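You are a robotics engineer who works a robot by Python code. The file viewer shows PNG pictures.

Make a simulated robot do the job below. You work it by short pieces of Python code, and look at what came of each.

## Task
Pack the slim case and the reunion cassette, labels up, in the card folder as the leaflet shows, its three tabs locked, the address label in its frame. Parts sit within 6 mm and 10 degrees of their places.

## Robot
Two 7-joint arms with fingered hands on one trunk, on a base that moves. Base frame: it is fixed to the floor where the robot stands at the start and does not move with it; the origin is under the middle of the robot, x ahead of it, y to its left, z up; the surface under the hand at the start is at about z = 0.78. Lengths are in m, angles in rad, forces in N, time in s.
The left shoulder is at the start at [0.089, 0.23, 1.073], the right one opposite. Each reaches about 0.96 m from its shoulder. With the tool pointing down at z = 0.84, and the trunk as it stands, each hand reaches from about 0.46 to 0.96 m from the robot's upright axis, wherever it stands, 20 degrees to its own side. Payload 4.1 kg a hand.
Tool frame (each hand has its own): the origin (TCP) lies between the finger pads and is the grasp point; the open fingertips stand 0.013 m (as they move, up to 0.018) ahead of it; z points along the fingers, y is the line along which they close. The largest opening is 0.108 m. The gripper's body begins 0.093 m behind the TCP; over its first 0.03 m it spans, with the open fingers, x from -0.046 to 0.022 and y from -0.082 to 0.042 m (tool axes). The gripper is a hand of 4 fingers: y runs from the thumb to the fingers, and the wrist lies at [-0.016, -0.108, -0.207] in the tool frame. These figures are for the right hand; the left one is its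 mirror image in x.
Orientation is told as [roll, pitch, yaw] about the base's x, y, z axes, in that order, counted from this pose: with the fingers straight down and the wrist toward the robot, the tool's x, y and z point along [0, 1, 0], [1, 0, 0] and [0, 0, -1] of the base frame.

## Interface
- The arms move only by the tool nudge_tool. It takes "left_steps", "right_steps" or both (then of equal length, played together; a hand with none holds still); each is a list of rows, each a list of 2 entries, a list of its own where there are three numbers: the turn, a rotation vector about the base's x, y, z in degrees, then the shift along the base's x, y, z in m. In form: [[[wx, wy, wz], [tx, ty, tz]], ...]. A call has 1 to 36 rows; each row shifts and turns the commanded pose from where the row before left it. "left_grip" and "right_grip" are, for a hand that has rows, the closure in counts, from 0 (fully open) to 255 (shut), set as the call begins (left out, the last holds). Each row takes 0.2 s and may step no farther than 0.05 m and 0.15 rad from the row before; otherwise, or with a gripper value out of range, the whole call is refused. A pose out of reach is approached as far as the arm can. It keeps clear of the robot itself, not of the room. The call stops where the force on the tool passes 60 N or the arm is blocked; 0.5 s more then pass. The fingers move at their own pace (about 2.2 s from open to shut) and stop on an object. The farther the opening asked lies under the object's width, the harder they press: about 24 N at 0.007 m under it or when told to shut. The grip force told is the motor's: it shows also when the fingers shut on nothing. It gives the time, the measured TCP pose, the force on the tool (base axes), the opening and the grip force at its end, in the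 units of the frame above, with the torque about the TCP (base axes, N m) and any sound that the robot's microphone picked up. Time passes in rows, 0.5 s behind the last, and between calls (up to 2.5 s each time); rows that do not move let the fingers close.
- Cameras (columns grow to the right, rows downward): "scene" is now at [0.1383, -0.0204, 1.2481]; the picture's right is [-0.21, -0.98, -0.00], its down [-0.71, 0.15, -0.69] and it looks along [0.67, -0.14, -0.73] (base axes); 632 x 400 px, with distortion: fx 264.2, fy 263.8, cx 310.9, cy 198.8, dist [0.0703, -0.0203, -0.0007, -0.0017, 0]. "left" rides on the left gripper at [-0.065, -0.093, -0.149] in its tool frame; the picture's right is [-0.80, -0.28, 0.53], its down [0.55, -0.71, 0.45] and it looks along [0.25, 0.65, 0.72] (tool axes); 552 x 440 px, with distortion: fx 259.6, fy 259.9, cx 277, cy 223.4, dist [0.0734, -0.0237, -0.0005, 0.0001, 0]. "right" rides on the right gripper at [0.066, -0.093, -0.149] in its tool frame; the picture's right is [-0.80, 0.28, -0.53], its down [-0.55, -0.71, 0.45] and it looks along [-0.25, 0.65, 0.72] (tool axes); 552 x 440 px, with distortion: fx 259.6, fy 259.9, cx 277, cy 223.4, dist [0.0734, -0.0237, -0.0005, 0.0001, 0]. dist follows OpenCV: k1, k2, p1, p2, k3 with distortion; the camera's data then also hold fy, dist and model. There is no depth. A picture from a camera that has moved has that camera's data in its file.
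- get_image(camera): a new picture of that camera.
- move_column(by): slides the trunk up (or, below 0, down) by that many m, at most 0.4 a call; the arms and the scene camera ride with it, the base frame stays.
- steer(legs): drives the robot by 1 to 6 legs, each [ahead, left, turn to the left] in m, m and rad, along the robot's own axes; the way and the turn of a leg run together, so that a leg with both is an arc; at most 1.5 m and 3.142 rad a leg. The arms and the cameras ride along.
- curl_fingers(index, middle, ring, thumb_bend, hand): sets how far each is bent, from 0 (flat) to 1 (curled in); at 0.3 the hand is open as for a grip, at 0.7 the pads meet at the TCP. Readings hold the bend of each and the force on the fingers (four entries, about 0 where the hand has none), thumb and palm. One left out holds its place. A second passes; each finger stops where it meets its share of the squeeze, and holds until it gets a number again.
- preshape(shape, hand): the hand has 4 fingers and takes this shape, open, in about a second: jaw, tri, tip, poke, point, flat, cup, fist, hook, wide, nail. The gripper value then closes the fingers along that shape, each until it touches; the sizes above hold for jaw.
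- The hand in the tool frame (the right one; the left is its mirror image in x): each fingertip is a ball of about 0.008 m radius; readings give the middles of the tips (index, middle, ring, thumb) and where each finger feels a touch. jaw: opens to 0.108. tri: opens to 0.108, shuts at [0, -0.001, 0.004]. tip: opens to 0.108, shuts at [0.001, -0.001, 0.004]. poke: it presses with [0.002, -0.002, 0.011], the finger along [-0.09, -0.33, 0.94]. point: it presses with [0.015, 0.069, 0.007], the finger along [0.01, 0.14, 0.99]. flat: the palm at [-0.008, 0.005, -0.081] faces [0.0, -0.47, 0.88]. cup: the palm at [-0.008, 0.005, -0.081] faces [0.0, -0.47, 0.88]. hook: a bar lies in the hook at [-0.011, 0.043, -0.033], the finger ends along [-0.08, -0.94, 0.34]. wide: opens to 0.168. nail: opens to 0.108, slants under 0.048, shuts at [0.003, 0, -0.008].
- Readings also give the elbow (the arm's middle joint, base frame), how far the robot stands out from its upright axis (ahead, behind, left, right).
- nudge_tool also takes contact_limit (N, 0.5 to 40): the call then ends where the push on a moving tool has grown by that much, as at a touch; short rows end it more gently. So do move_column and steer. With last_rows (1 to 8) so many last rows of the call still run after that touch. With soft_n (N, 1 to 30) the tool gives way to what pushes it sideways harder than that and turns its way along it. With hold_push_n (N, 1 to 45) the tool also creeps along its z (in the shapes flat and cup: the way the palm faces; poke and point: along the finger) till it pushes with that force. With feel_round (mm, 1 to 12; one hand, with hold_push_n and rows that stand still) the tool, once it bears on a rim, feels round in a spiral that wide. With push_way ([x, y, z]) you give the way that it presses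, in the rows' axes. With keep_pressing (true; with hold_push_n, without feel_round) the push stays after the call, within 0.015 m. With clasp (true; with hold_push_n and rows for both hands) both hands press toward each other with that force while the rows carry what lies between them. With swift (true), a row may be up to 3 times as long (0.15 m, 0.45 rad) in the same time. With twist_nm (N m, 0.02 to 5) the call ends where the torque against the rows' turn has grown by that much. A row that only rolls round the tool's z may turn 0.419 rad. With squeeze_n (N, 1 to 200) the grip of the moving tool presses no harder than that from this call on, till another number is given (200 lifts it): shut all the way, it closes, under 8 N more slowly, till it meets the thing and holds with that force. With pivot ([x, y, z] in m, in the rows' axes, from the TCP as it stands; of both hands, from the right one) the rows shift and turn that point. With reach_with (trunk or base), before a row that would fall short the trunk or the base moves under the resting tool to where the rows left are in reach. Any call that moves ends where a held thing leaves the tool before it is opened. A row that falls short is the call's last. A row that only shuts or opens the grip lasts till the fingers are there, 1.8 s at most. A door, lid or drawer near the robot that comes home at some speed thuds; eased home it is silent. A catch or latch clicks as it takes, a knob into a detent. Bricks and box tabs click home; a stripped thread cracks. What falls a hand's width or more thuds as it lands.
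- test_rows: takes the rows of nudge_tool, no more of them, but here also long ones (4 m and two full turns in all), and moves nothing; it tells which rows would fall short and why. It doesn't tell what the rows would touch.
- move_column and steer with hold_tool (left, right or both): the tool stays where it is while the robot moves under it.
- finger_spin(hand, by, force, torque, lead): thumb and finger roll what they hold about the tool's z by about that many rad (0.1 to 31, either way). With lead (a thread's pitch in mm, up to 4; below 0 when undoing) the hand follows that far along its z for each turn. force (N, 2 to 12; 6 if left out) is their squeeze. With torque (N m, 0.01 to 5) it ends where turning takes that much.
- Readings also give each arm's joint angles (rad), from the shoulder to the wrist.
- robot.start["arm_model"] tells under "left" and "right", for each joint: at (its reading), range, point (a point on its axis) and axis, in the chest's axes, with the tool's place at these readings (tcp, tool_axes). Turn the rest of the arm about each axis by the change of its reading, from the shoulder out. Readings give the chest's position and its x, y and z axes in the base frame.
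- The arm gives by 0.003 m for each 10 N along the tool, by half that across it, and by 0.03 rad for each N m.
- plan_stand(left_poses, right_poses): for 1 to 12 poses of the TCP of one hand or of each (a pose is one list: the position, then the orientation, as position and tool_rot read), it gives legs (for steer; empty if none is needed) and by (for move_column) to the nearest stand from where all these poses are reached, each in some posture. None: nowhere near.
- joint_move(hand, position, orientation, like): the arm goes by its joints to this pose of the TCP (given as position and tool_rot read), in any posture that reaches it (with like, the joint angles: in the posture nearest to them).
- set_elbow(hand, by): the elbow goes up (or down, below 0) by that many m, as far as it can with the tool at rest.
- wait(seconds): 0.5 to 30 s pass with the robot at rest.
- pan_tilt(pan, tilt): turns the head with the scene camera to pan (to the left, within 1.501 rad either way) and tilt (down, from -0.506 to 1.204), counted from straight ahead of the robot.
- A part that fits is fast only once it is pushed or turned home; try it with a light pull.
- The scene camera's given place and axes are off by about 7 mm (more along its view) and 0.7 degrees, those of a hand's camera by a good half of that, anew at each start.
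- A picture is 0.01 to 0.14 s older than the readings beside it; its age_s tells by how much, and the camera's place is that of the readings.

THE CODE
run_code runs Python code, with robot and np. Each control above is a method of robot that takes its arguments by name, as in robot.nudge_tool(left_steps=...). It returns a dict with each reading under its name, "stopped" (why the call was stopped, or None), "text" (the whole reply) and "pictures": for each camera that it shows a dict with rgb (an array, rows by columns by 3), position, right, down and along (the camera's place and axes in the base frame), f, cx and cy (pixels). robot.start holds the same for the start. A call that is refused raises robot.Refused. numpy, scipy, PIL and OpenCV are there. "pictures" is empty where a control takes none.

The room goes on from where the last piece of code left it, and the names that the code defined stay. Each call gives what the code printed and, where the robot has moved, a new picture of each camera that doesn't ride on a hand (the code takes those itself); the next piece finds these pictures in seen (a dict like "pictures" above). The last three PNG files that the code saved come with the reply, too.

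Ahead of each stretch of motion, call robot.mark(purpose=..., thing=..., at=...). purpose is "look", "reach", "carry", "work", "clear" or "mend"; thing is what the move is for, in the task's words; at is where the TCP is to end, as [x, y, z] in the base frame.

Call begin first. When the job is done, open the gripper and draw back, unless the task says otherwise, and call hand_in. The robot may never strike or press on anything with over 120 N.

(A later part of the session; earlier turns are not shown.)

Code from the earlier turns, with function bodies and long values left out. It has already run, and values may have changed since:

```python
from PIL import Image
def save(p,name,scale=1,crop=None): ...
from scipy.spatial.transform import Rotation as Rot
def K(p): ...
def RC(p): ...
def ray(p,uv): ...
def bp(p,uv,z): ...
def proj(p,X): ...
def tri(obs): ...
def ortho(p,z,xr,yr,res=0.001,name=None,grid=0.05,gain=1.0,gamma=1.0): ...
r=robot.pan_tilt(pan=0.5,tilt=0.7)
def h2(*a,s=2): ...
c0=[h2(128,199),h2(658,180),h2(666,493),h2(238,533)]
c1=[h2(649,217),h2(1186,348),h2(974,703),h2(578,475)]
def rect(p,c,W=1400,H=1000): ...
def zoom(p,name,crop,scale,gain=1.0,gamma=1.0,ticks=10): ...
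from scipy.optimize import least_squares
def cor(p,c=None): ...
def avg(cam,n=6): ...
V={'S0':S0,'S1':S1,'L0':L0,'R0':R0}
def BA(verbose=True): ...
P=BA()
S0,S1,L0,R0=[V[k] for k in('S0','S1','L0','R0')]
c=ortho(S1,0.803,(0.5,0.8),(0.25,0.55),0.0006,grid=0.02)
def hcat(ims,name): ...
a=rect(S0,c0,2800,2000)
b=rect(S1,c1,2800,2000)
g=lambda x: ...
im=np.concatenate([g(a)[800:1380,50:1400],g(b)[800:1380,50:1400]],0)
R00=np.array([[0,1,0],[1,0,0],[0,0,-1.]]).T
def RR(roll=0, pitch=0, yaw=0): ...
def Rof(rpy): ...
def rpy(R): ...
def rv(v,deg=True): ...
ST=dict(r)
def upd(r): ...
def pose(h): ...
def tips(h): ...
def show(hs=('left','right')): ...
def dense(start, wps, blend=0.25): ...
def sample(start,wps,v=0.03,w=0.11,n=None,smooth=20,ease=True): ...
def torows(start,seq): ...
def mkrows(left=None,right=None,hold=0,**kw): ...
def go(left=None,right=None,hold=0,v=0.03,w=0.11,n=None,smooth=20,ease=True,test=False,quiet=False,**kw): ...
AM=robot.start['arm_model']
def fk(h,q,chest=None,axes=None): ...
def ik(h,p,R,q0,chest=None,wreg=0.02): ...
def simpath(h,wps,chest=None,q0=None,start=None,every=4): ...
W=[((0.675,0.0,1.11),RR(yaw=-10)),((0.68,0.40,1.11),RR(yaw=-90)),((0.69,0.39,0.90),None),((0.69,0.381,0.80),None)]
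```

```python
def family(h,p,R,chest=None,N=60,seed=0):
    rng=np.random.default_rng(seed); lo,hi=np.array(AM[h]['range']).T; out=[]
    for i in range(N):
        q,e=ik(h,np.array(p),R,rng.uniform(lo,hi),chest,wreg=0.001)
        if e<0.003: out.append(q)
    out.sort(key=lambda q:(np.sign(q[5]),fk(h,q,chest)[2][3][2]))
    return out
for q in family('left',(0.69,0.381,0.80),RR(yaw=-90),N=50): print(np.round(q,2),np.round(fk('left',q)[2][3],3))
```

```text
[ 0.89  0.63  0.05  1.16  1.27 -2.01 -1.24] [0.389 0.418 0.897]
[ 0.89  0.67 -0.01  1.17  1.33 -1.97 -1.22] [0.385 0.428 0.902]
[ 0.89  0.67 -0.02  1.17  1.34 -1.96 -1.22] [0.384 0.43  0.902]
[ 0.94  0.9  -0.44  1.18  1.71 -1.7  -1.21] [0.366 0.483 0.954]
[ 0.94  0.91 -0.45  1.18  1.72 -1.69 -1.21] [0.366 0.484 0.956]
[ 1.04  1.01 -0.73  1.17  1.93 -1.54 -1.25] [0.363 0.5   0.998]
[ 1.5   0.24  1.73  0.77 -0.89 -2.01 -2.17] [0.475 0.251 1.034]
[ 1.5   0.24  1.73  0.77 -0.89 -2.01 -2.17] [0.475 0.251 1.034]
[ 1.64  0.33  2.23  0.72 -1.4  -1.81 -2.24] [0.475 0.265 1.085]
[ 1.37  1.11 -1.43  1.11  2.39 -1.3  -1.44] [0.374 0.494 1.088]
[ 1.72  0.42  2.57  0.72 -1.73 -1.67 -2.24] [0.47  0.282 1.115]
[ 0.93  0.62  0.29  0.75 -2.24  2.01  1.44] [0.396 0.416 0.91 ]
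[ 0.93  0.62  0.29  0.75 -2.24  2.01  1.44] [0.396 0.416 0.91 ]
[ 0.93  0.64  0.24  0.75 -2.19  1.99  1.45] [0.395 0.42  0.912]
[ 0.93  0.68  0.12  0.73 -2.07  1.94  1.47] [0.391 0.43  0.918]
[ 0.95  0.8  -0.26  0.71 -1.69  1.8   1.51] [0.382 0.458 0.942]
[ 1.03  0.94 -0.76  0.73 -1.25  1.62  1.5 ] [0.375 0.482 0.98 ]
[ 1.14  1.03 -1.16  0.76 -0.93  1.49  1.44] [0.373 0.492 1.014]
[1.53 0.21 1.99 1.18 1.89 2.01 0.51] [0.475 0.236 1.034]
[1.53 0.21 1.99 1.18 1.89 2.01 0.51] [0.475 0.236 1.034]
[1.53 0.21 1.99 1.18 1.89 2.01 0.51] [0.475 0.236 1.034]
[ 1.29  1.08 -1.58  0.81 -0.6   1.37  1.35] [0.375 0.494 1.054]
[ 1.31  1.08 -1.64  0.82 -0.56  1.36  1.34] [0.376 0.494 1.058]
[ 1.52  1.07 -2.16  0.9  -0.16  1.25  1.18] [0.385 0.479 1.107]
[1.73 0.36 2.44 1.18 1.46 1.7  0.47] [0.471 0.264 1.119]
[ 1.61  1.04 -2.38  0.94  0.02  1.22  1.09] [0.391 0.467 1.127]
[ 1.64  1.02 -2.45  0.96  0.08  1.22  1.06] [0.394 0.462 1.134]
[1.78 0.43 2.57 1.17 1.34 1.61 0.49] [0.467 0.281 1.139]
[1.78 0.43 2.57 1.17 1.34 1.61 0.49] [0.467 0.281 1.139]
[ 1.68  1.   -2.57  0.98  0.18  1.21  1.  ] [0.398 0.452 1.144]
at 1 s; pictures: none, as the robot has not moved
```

```python
ch=np.array(ST['chest position'])
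for d in [(0,0,0),(0,0,0.1),(0,0,0.15),(0.08,0,0.15),(0.08,0,0.2)]:
    print('chest shift',d)
    for j3 in (-1.2,-1.6,-2.0,-2.4):
        q0=np.array([1.5,1.05,j3,0.9,-0.16,1.25,1.18])
        lo,hi=np.array(AM['left']['range']).T
        def f(q):
            t,Q,_=fk('left',q,ch+d); return np.r_[(t-(0.69,0.381,0.80))*10,Rot.from_matrix(Q@RR(yaw=-90).T).as_rotvec()*2,0.1*(q[2]-j3)]
        s=least_squares(f,q0,bounds=(lo,hi)); pts=fk('left',s.x,ch+d)[2]
        print('  ',np.round(s.x,2),'%.3f'%np.linalg.norm(s.fun[:6]),np.round(pts[3:],3).tolist())
```

```text
chest shift (0, 0, 0)
   [ 1.15  1.03 -1.2   0.77 -0.89  1.48  1.44] 0.000 [[0.373, 0.493, 1.018], [0.476, 0.53, 1.003], [0.706, 0.489, 1.007], [0.706, 0.456, 0.963]]
   [ 1.3   1.08 -1.6   0.82 -0.59  1.37  1.35] 0.000 [[0.375, 0.494, 1.055], [0.478, 0.529, 1.034], [0.706, 0.489, 1.007], [0.706, 0.456, 0.963]]
   [ 1.46  1.08 -2.    0.88 -0.28  1.28  1.23] 0.000 [[0.381, 0.485, 1.093], [0.482, 0.52, 1.064], [0.706, 0.489, 1.007], [0.706, 0.456, 0.963]]
   [ 1.62  1.03 -2.4   0.95  0.04  1.22  1.08] 0.000 [[0.392, 0.465, 1.129], [0.489, 0.502, 1.094], [0.706, 0.489, 1.007], [0.706, 0.456, 0.963]]
chest shift (0, 0, 0.1)
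   [ 1.04  0.92 -1.2   0.64 -0.9   1.4   1.3 ] 0.000 [[0.378, 0.473, 1.064], [0.476, 0.515, 1.034], [0.706, 0.489, 1.007], [0.706, 0.456, 0.963]]
   [ 1.16  0.96 -1.6   0.69 -0.56  1.3   1.23] 0.000 [[0.384, 0.476, 1.095], [0.481, 0.517, 1.062], [0.706, 0.489, 1.007], [0.706, 0.456, 0.963]]
   [ 1.29  0.97 -2.    0.77 -0.22  1.21  1.12] 0.000 [[0.393, 0.471, 1.129], [0.489, 0.51, 1.09], [0.706, 0.489, 1.007], [0.706, 0.456, 0.963]]
   [ 1.44  0.93 -2.4   0.85  0.13  1.16  0.96] 0.000 [[0.408, 0.453, 1.163], [0.5, 0.492, 1.117], [0.706, 0.489, 1.007], [0.706, 0.456, 0.963]]
chest shift (0, 0, 0.15)
   [ 1.    0.83 -1.2   0.5  -0.9   1.39  1.21] 0.000 [[0.385, 0.451, 1.085], [0.477, 0.5, 1.049], [0.706, 0.489, 1.007], [0.706, 0.456, 0.963]]
   [ 1.09  0.88 -1.6   0.57 -0.54  1.3   1.15] 0.000 [[0.389, 0.457, 1.11], [0.482, 0.503, 1.072], [0.706, 0.489, 1.007], [0.706, 0.456, 0.963]]
   [ 1.21  0.89 -2.    0.65 -0.18  1.22  1.05] 0.000 [[0.398, 0.455, 1.139], [0.491, 0.498, 1.098], [0.706, 0.489, 1.007], [0.706, 0.456, 0.963]]
   [ 1.34  0.86 -2.4   0.74  0.19  1.17  0.92] 0.000 [[0.413, 0.442, 1.17], [0.503, 0.483, 1.122], [0.706, 0.489, 1.007], [0.706, 0.456, 0.963]]
chest shift (0.08, 0, 0.15)
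   [ 0.86  1.1  -1.2   1.04 -0.88  1.18  1.37] 0.000 [[0.391, 0.534, 1.106], [0.489, 0.558, 1.062], [0.706, 0.489, 1.007], [0.706, 0.456, 0.963]]
   [ 1.04  1.15 -1.6   1.09 -0.59  1.05  1.25] 0.000 [[0.407, 0.533, 1.15], [0.501, 0.556, 1.096], [0.706, 0.489, 1.007], [0.706, 0.456, 0.963]]
   [ 1.24  1.15 -2.    1.15 -0.27  0.95  1.08] 0.000 [[0.427, 0.522, 1.191], [0.514, 0.545, 1.128], [0.706, 0.489, 1.007], [0.706, 0.456, 0.963]]
   [ 1.44  1.09 -2.4   1.23  0.09  0.89  0.86] 0.000 [[0.452, 0.496, 1.231], [0.531, 0.523, 1.158], [0.706, 0.489, 1.007], [0.706, 0.456, 0.963]]
chest shift (0.08, 0, 0.2)
   [ 0.81  1.02 -1.2   0.94 -0.89  1.16  1.29] 0.000 [[0.396, 0.519, 1.125], [0.49, 0.547, 1.075], [0.706, 0.489, 1.007], [0.706, 0.456, 0.963]]
   [ 0.97  1.07 -1.6   0.99 -0.56  1.04  1.17] 0.000 [[0.413, 0.52, 1.166], [0.503, 0.546, 1.107], [0.706, 0.489, 1.007], [0.706, 0.456, 0.963]]
   [ 1.16  1.07 -2.    1.06 -0.22  0.94  1.01] 0.000 [[0.435, 0.51, 1.205], [0.518, 0.536, 1.138], [0.706, 0.489, 1.007], [0.706, 0.456, 0.963]]
   [ 1.34  1.01 -2.4   1.14  0.17  0.88  0.78] 0.000 [[0.462, 0.485, 1.243], [0.538, 0.514, 1.167], [0.706, 0.489, 1.007], [0.706, 0.456, 0.963]]
at 1 s; pictures: none, as the robot has not moved
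```

```python
HANDPTS={'left':np.array([[-0.01,0.07,0.012],[0.036,0.07,0.008],[0.007,-0.07,0.01],[0.051,0.078,-0.06],[-0.025,0.078,-0.06],[-0.065,-0.093,-0.149],[-0.09,-0.11,-0.17],[0.051,0.042,-0.11]])}
HANDPTS['right']=HANDPTS['left']*[-1,1,1]
def jpath(h,q0,q1,chest,n=10):
    for s in np.linspace(0,1,n+1):
        q=q0+(q1-q0)*s; t,R,pts=fk(h,q,chest); H=t+HANDPTS[h]@R.T
        print('%.1f'%s,np.round(t,3),'maxx %.3f minz %.3f'%(H[:,0].max(),H[:,2].min()),'cam',np.round(H[5],2),'elbow',np.round(pts[3],2),np.round(np.degrees(rpy(R))))
c2=ch+[0,0,0.15]
qT,e=ik('left',np.array([0.59,0.40,1.12]),RR(yaw=-90),np.array([1.9,1.15,-2.0,1.3,-0.27,1.2,1.2]),c2,wreg=0.005); print(qT,e)
jpath('left',np.array(ST['left_joint angles']),qT,c2)
simpath('left',[((0.69,0.39,0.9),None),((0.69,0.381,0.8),None)],chest=ch+[0.08,0,0.15],q0=qT)
```

```text
[ 1.89969198  1.42971343 -2.17973621  1.3023555  -0.37198242  1.34045679
  1.41710564] 4.462901794696518e-06
0.0 [ 0.67  -0.044  1.205] maxx 0.748 minz 1.193 cam [ 0.58 -0.11  1.35] elbow [0.42 0.27 1.42] [ 0. -0.  0.]
0.1 [ 0.678 -0.009  1.197] maxx 0.763 minz 1.172 cam [ 0.63 -0.06  1.37] elbow [0.42 0.3  1.41] [-12.   8.  21.]
0.2 [0.688 0.029 1.192] maxx 0.760 minz 1.150 cam [ 0.67 -0.    1.38] elbow [0.41 0.33 1.41] [-19.  20.  43.]
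0.3 [0.698 0.073 1.187] maxx 0.739 minz 1.132 cam [0.71 0.08 1.37] elbow [0.4  0.36 1.41] [-21.  32.  67.]
0.4 [0.706 0.123 1.179] maxx 0.744 minz 1.120 cam [0.73 0.16 1.36] elbow [0.39 0.39 1.4 ] [-15.  42.  96.]
0.5 [0.707 0.178 1.17 ] maxx 0.738 minz 1.111 cam [0.72 0.25 1.34] elbow [0.37 0.42 1.4 ] [ -1.  47. 132.]
0.6 [0.698 0.233 1.158] maxx 0.752 minz 1.100 cam [0.7  0.33 1.32] elbow [0.36 0.45 1.39] [ 13.  43. 168.]
0.7 [0.68  0.286 1.144] maxx 0.742 minz 1.094 cam [0.66 0.4  1.29] elbow [0.34 0.47 1.39] [  21.   33. -161.]
0.8 [0.654 0.333 1.132] maxx 0.709 minz 1.093 cam [0.61 0.44 1.28] elbow [0.32 0.5  1.38] [  20.   21. -136.]
0.9 [0.622 0.371 1.123] maxx 0.658 minz 1.099 cam [0.56 0.47 1.27] elbow [0.3  0.52 1.37] [  12.    9. -113.]
1.0 [0.59 0.4  1.12] maxx 0.641 minz 1.108 cam [0.53 0.49 1.27] elbow [0.27 0.54 1.36] [  0.  -0. -90.]
0 [0.671 0.4   1.11 ] err 0.000 q [ 1.88  1.43 -2.18  1.31 -0.37  1.32  1.41] elbow [0.355 0.539 1.36 ] wrist [0.687 0.508 1.318]
4 [0.681 0.395 1.003] err 0.000 q [ 1.69  1.36 -2.18  1.33 -0.32  1.15  1.28] elbow [0.381 0.538 1.32 ] wrist [0.697 0.503 1.211]
8 [0.69  0.389 0.888] err 0.000 q [ 1.47  1.25 -2.15  1.26 -0.24  1.01  1.13] elbow [0.414 0.528 1.26 ] wrist [0.706 0.497 1.095]
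12 [0.69  0.381 0.8  ] err 0.000 q [ 1.3   1.14 -2.12  1.17 -0.17  0.93  1.02] elbow [0.433 0.516 1.203] wrist [0.706 0.489 1.007]
at 1 s; pictures: none, as the robot has not moved
```

```python
robot.mark(purpose='reach',thing='slim case',at=[0.69,0.381,0.80])
upd(robot.move_column(by=0.15)); show()
go(left=[((0.56,0.03,1.19),RR())])
q0=np.array(ST['left_joint angles'])
qT,e=ik('left',np.array([0.57,0.40,1.14]),RR(yaw=-90),np.array([1.9,1.15,-2.0,1.3,-0.27,1.2,1.2]),wreg=0.005); print(qT,e)
jpath('left',q0,qT,None)
```

```text
t 3.9 stopped None base [-0.0035, -0.0004, 0.003] chest [0.0047, -0.0031, 1.1921]
left pos [0.6734, -0.0463, 1.2] rpy [0.1 0.1 0.1] F [0.2, 0.2, 0.2] M [0.01, 0.02, 0.03] w 0.1075 gf 0.1 jaw
   elbow [0.4202, 0.2721, 1.4124] q [2.04, 0.637, -1.522, 1.29, -1.606, 1.311, -2.026] ff [0.1, 0.1, 0.0, 0.1, 0.0, 0.0]
   tips [[0.7346, -0.0559, 1.1955], [0.7345, -0.0363, 1.196], [0.7352, -0.0184, 1.1997], [0.6121, -0.0396, 1.1979]]
right pos [0.4663, -0.4702, 1.1635] rpy [0.1 0.1 0.1] F [1.1, 0.4, 0.6] M [-0.02, 0.03, -0.01] w 0.1076 gf 0.0 jaw
   elbow [0.1055, -0.6222, 1.1799] q [0.049, 1.487, 0.569, 2.3, 1.491, -1.597, 0.695] ff [0.0, 0.1, 0.0, 0.0, 0.0, 0.0]
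   tips [[0.5278, -0.4613, 1.1588], [0.5279, -0.4798, 1.1584], [0.5282, -0.4968, 1.1639], [0.406, -0.4775, 1.1618]]
t 6.4 stopped None base [-0.0035, -0.0004, 0.003] chest [0.004, -0.0012, 1.1928]
left pos [0.5598, 0.0298, 1.1884] rpy [0.1 0.1 0.1] F [0.2, -0.2, 0.1] M [0.01, -0.05, 0.0] w 0.1075 gf 0.1 jaw
   elbow [0.3783, 0.3676, 1.4384] q [2.084, 0.92, -1.517, 1.815, -1.613, 1.347, -1.775] ff [0.0, 0.0, 0.0, 0.1, 0.1, 0.1]
   tips [[0.621, 0.0202, 1.1839], [0.6209, 0.0398, 1.1844], [0.6216, 0.0577, 1.1881], [0.4985, 0.0365, 1.1863]]
  >> left joints allow a turn about the tool's z of: [0.873, -5.411]
[ 1.95320372  1.4838332  -2.17022989  1.35755945 -0.40995651  1.36265056
  1.46768982] 6.534645496025958e-06
0.0 [0.556 0.033 1.191] maxx 0.634 minz 1.179 cam [ 0.46 -0.03  1.34] elbow [0.38 0.37 1.44] [ 0. -0.  0.]
0.1 [0.566 0.056 1.184] maxx 0.651 minz 1.158 cam [ 0.52 -0.    1.36] elbow [0.37 0.39 1.43] [-11.   9.  22.]
0.2 [0.58  0.082 1.18 ] maxx 0.652 minz 1.138 cam [0.57 0.05 1.36] elbow [0.36 0.41 1.43] [-17.  21.  45.]
0.3 [0.596 0.114 1.177] maxx 0.635 minz 1.124 cam [0.62 0.12 1.36] elbow [0.35 0.43 1.42] [-17.  32.  71.]
0.4 [0.611 0.153 1.173] maxx 0.661 minz 1.116 cam [0.64 0.19 1.35] elbow [0.34 0.45 1.41] [-10.  41. 101.]
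0.5 [0.62  0.198 1.167] maxx 0.663 minz 1.109 cam [0.65 0.27 1.34] elbow [0.33 0.47 1.41] [  2.  44. 136.]
0.6 [0.622 0.245 1.159] maxx 0.679 minz 1.103 cam [0.63 0.34 1.32] elbow [0.32 0.49 1.4 ] [ 14.  39. 170.]
0.7 [0.617 0.291 1.15 ] maxx 0.680 minz 1.103 cam [0.6 0.4 1.3] elbow [0.3  0.5  1.39] [  20.   30. -161.]
0.8 [0.604 0.333 1.143] maxx 0.660 minz 1.107 cam [0.56 0.44 1.29] elbow [0.29 0.52 1.38] [  18.   19. -136.]
0.9 [0.587 0.369 1.14 ] maxx 0.623 minz 1.116 cam [0.53 0.47 1.28] elbow [0.27 0.53 1.38] [  11.    8. -113.]
1.0 [0.57 0.4  1.14] maxx 0.621 minz 1.128 cam [0.51 0.49 1.29] elbow [0.25 0.55 1.37] [ -0.  -0. -90.]
at 6 s; pictures: scene
```

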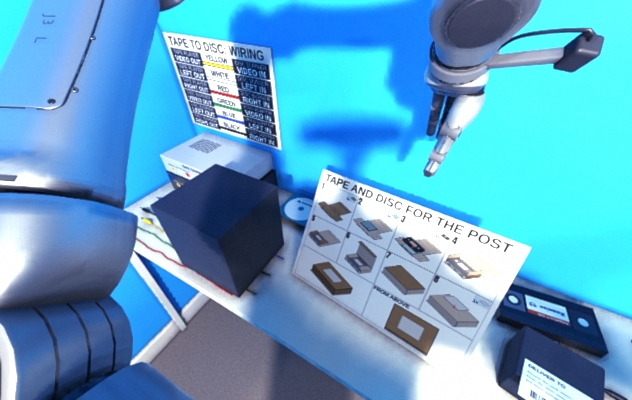

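```python
S2=avg('scene'); L1=avg('left'); R1=avg('right')
V.update(S2=S2,L1=L1,R1=R1)
save(S2,'a.png',2); zoom(L1,'b.png',(0,0,552,440),2,gain=1.3,gamma=0.8,ticks=50); zoom(R1,'c.png',(0,0,552,440),2,gain=1.3,gamma=0.8,ticks=50)
```

```text
at 6 s; pictures: a.png, b.png, c.png
```

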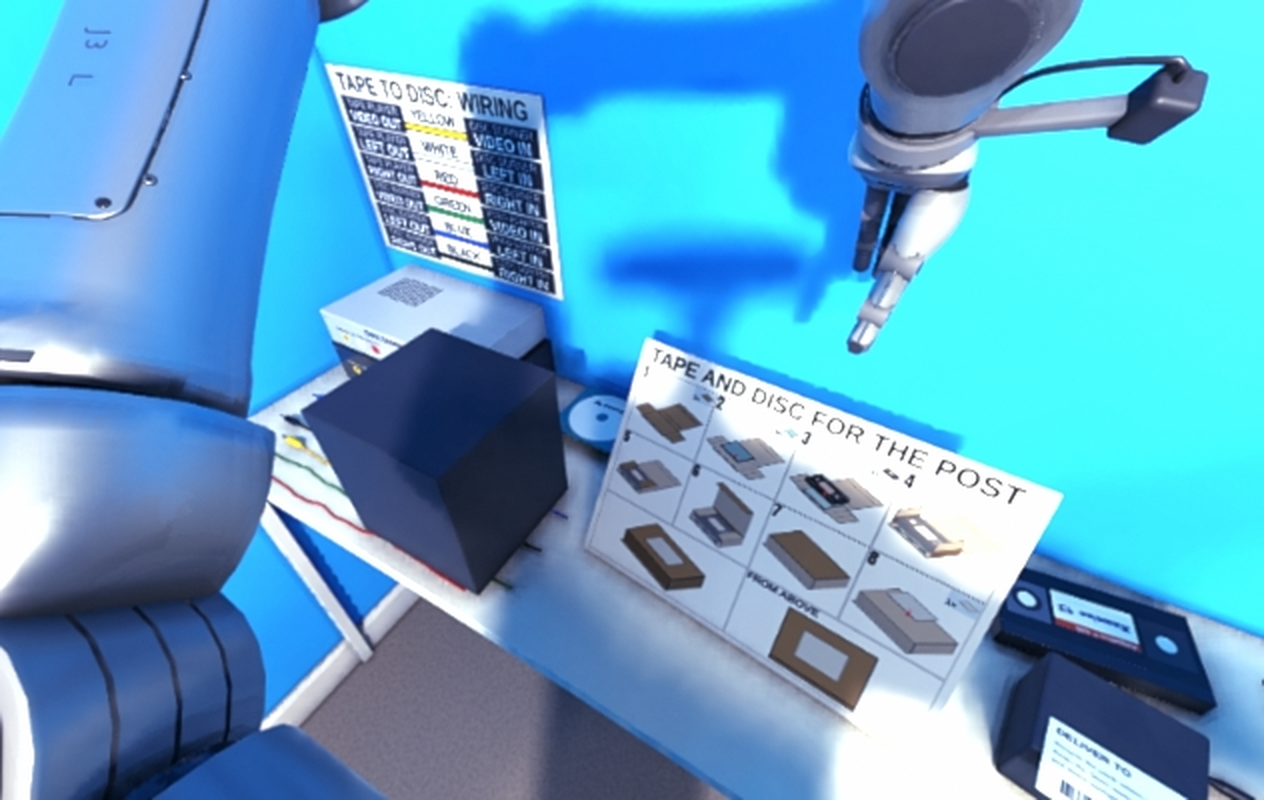

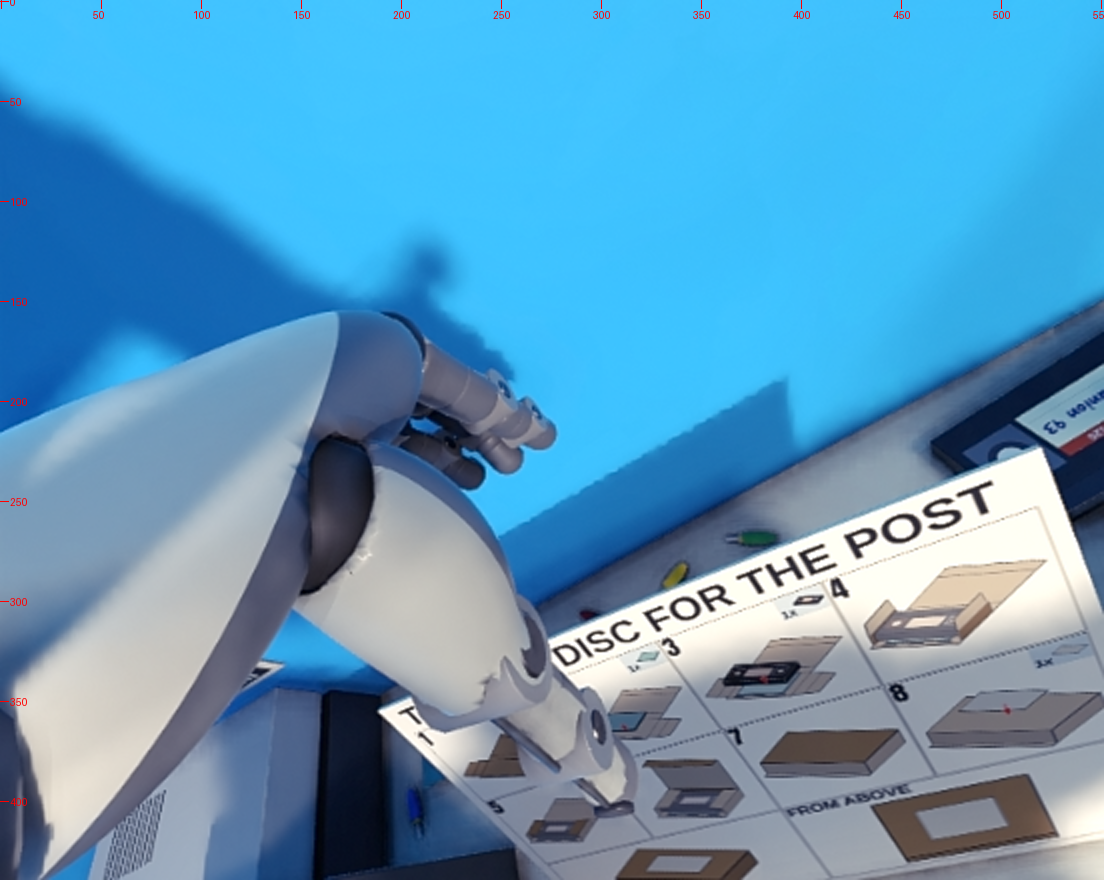

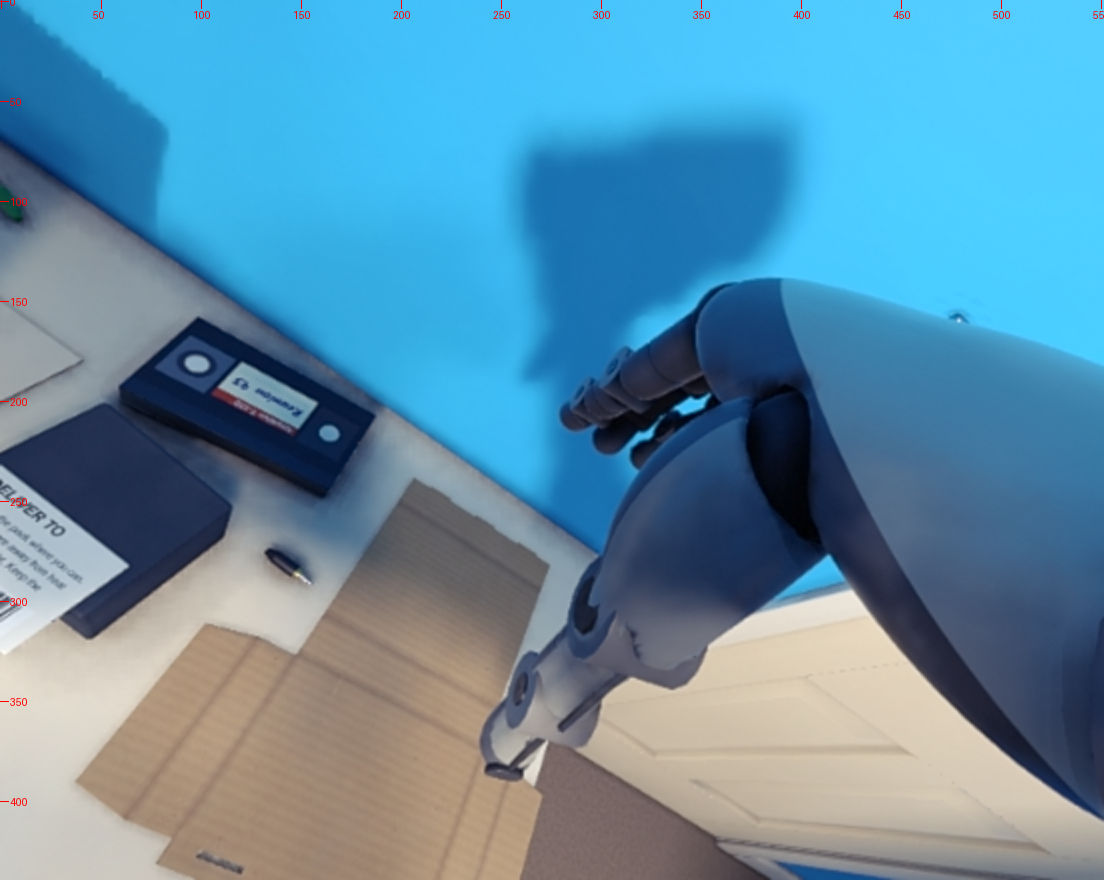

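```python
print(bp(L1,[(206,396),(210,417),(214,382)],0.79))
P3=[P['leaf%d'%i] for i in range(4)]
cl=proj(L1,P3); print(cl)
cl[0]=(189.5,354); cl[1]=(521,223.5)
a=rect(L1,cl,2800,2000)
save(255*np.clip(a[150:1400,1300:2800]*1.25/255,0,1)**0.9,'a.png',1)
zoom(L1,'b.png',(340,270,530,370),8,gain=1.3,gamma=0.8)
zoom(S2,'c.png',(250,160,340,250),10)
```

```text
[[0.64064514 0.48548626 0.79      ]
 [0.59776562 0.47847064 0.79      ]
 [0.65943643 0.4572696  0.79      ]]
[[187.27817878 346.68378175]
 [517.58789001 216.92597756]
 [583.30793866 404.02297026]
 [299.36267131 458.51127265]]
at 6 s; pictures: a.png, b.png, c.png
```

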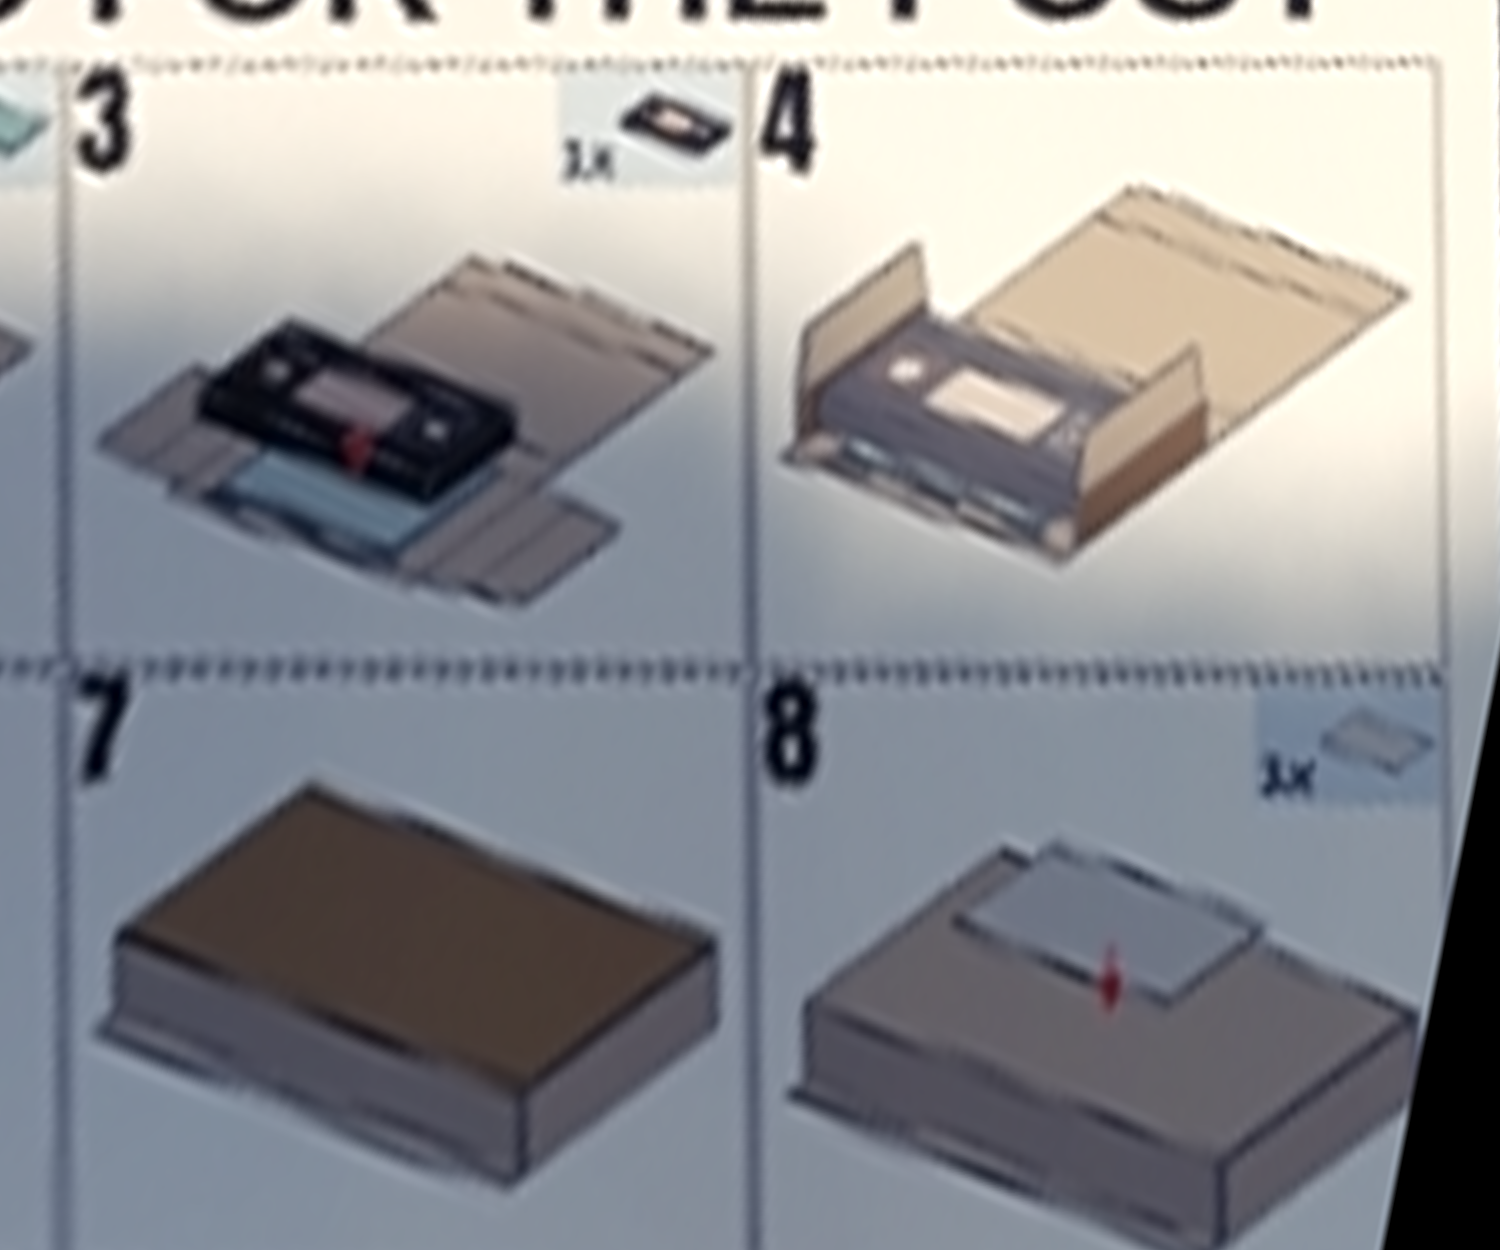

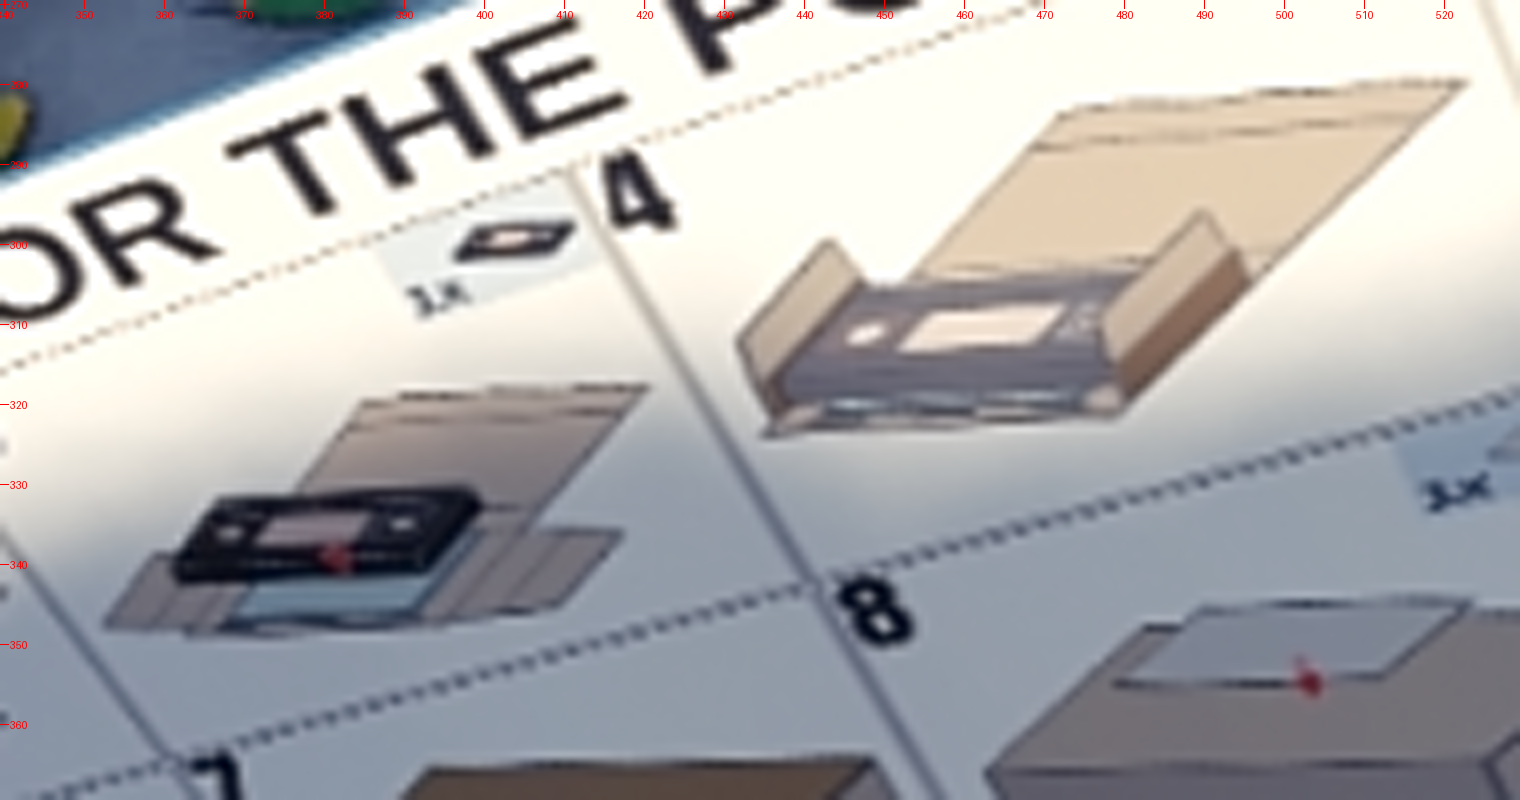

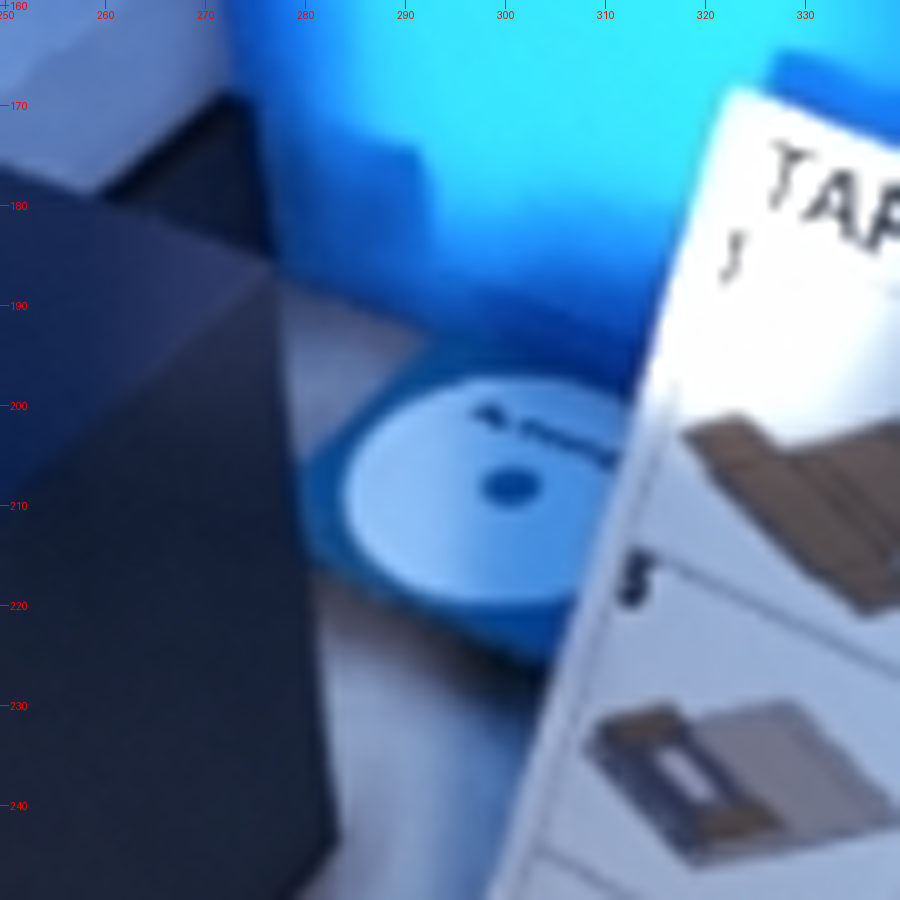

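```python
r=upd(robot.joint_move(hand='left',position=[0.57,0.40,1.14],orientation=[0,0,-np.pi/2],like=[float(x) for x in qT])); show('left')
```

```text
t 10.7 stopped None base [-0.0035, -0.0004, 0.003] chest [0.0043, -0.0004, 1.1926]
left pos [0.5709, 0.4007, 1.1389] rpy [ -0.1   0.  -90. ] F [-0.5, 1.2, 0.6] M [0.02, 0.04, -0.01] w 0.1079 gf 0.0 jaw
   elbow [0.2494, 0.551, 1.3595] q [1.897, 1.504, -2.075, 1.363, -0.454, 1.377, 1.499] ff [0.0, 0.0, 0.0, 0.1, 0.1, 0.1]
   tips [[0.5612, 0.3395, 1.1345], [0.5808, 0.3388, 1.1351], [0.5987, 0.3388, 1.1387], [0.5776, 0.462, 1.1367]]
at 11 s; pictures: scene
```

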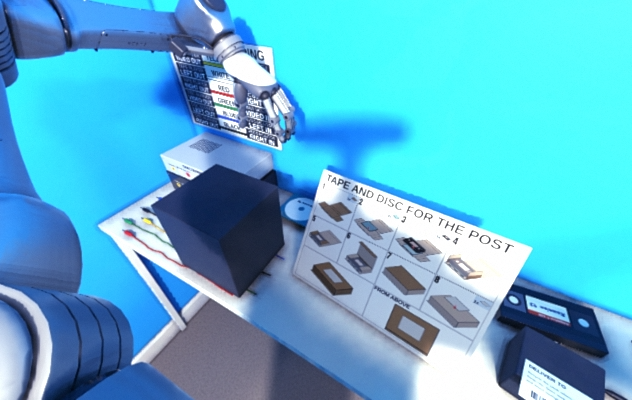

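```python
L2=avg('left'); V['L2']=L2
upd(robot.steer(legs=[[0.08,0,0]])); show('left')
upd(robot.preshape(shape='wide',hand='left')); show('left'); print(ST['left_fingertips'],ST['left_bend'])
S3=avg('scene'); L3=avg('left'); V.update(S3=S3,L3=L3)
zoom(L2,'a.png',(0,0,552,440),2,gain=1.3,gamma=0.8,ticks=50); zoom(L3,'b.png',(0,0,552,440),2,gain=1.3,gamma=0.8,ticks=50); zoom(S3,'c.png',(100,0,400,300),3.5,ticks=20)
```

```text
t 12.4 stopped None base [0.0796, 0.0001, 0.0] chest [0.0805, 0.0, 1.1925]
left pos [0.6472, 0.4001, 1.1402] rpy [  0.1   0.  -90. ] F [-1.0, -0.1, 0.9] M [0.0, -0.02, 0.0] w 0.1079 gf 0.1 jaw
   elbow [0.3275, 0.55, 1.362] q [1.899, 1.506, -2.075, 1.365, -0.454, 1.377, 1.501] ff [0.0, 0.0, 0.1, 0.1, 0.0, 0.0]
   tips [[0.6376, 0.3389, 1.1358], [0.6572, 0.3382, 1.1364], [0.675, 0.3382, 1.14], [0.654, 0.4614, 1.138]]
t 13.3 stopped None base [0.0793, 0.0001, 0.0] chest [0.0806, -0.0001, 1.1925]
left pos [0.6483, 0.3998, 1.1412] rpy [ -0.1   0.  -90. ] F [0.3, 0.7, 0.0] M [0.02, 0.02, 0.03] w 0.165 gf 0.1 wide
   elbow [0.3266, 0.5508, 1.3602] q [1.897, 1.504, -2.075, 1.361, -0.452, 1.377, 1.501] ff [0.0, 0.0, 0.0, 0.0, 0.0, 0.0]
   tips [[0.6404, 0.3111, 1.1586], [0.6584, 0.3097, 1.1595], [0.6759, 0.3105, 1.1627], [0.6581, 0.4892, 1.1559]]
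[[-0.008, 0.0887, -0.0174], [0.01, 0.0901, -0.0183], [0.0275, 0.0893, -0.0215], [0.0099, -0.0894, -0.0147]] [0.13, 0.15, 0.12, 0.0]
at 13 s; pictures: scene, a.png, b.png, c.png
```

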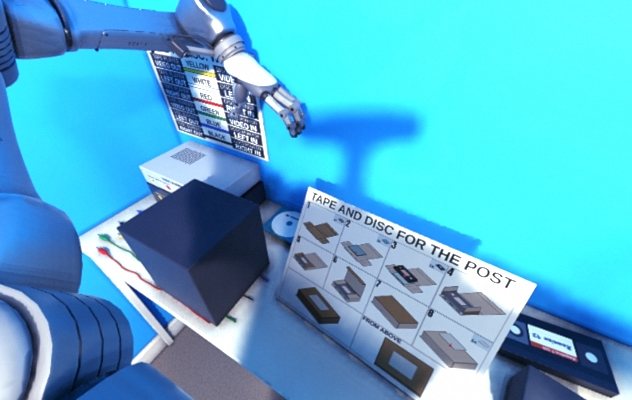

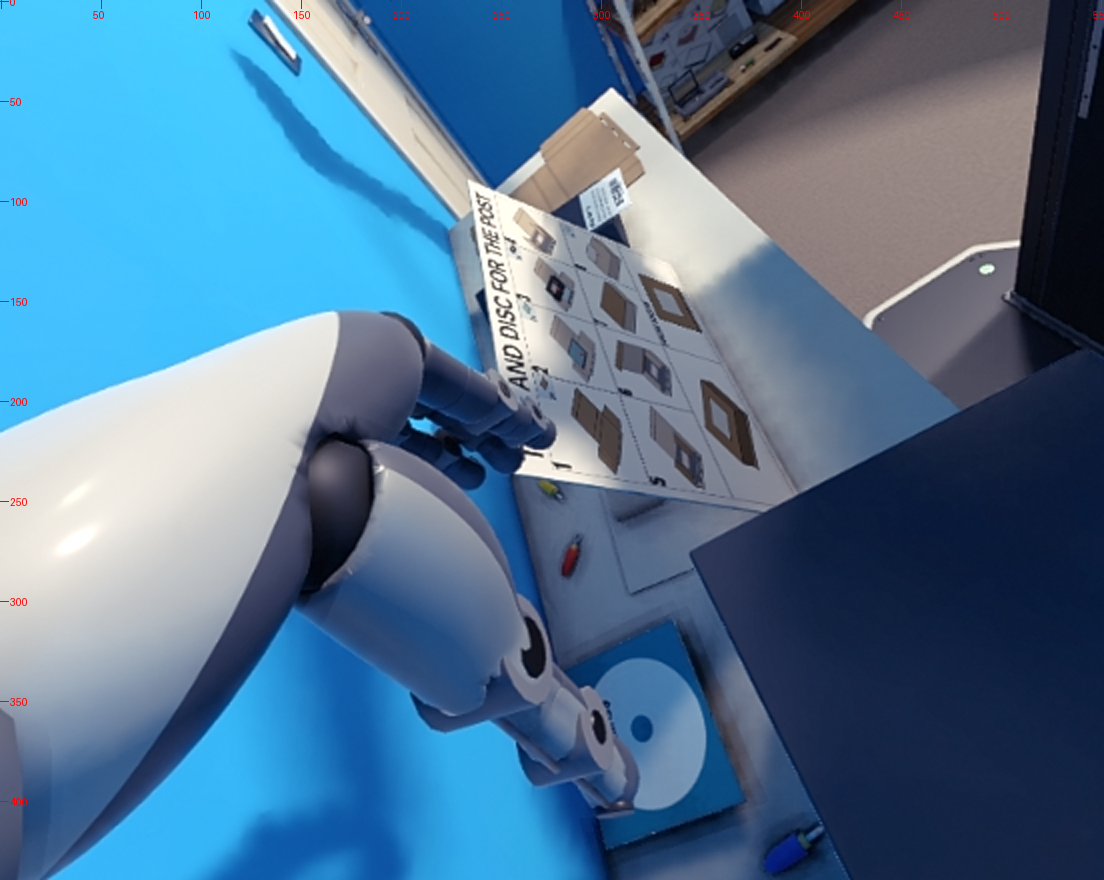

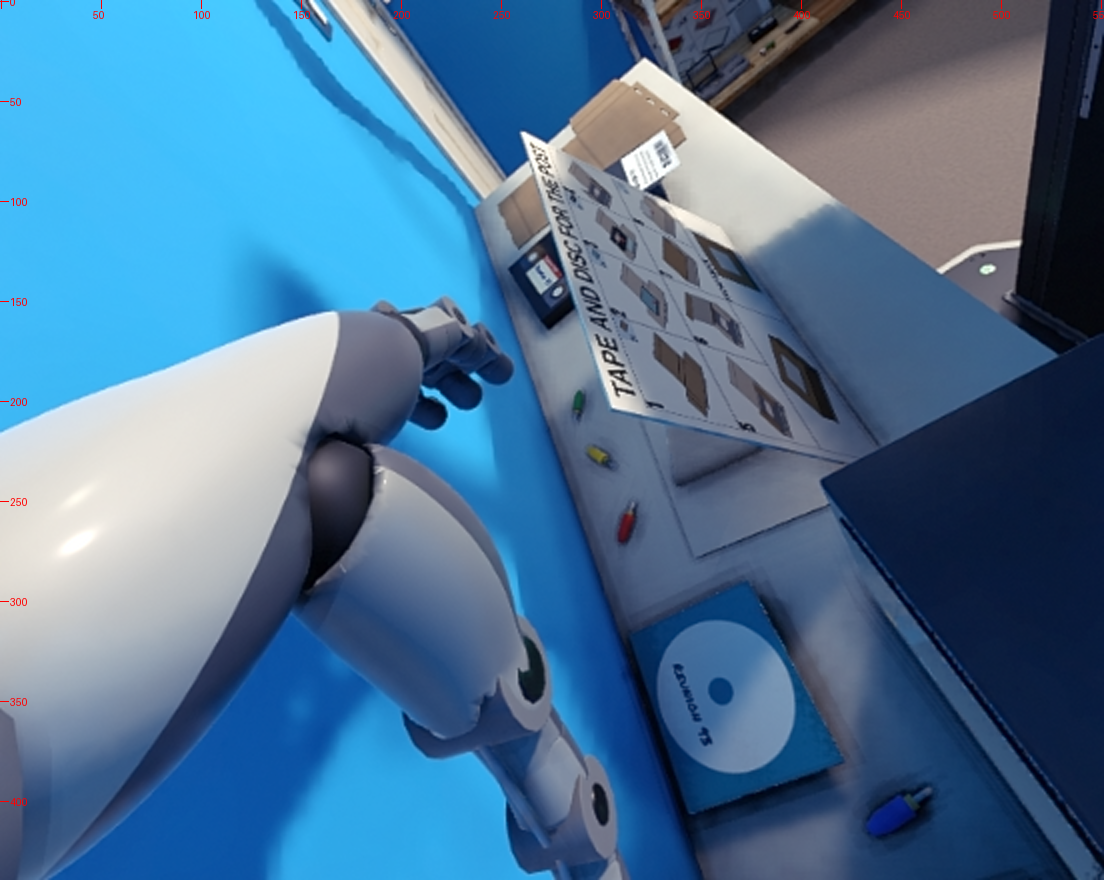

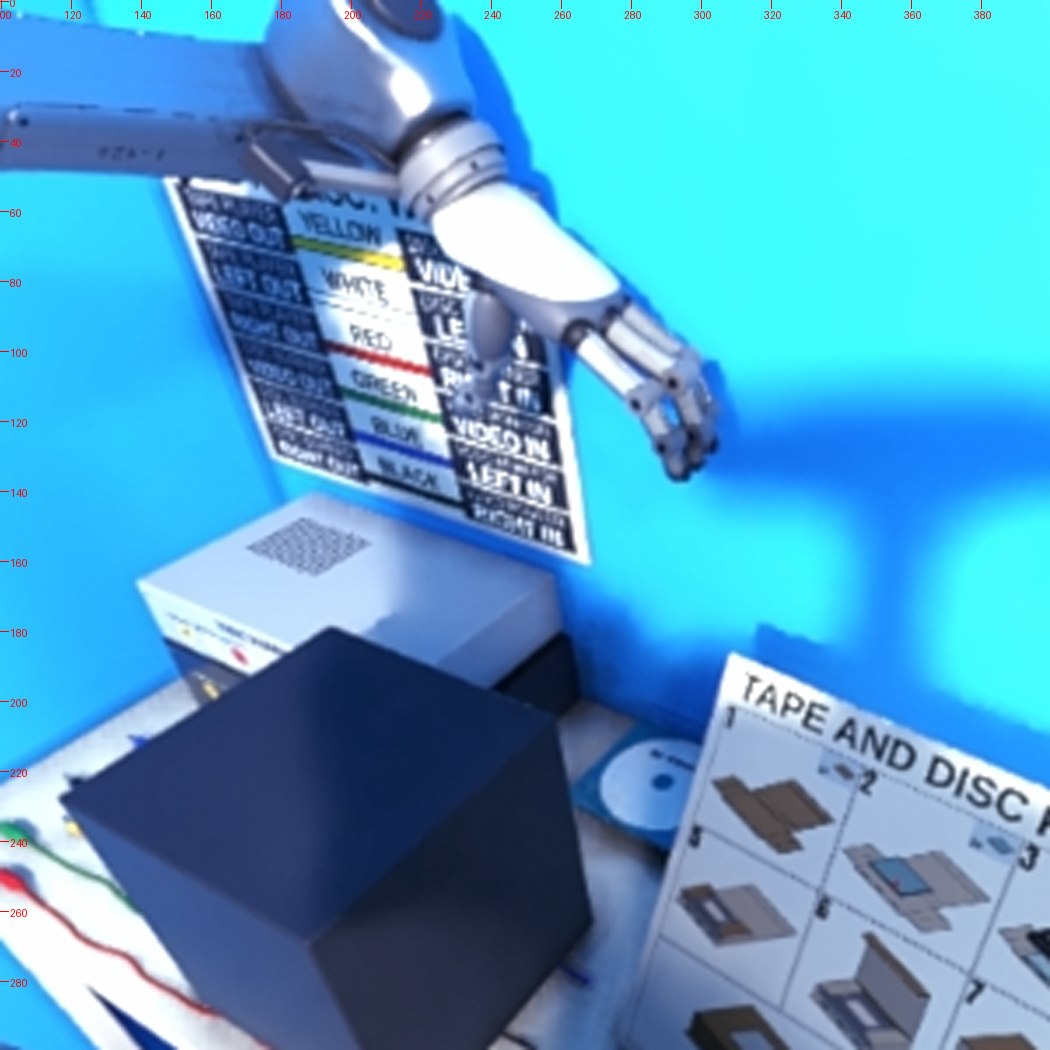

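```python
zoom(L2,'a.png',(270,270,400,440),7,gain=2,gamma=0.8); zoom(L3,'b.png',(300,260,440,420),7,gain=2,gamma=0.8); zoom(S3,'c.png',(250,180,320,260),12)
```

```text
at 13 s; pictures: a.png, b.png, c.png
```

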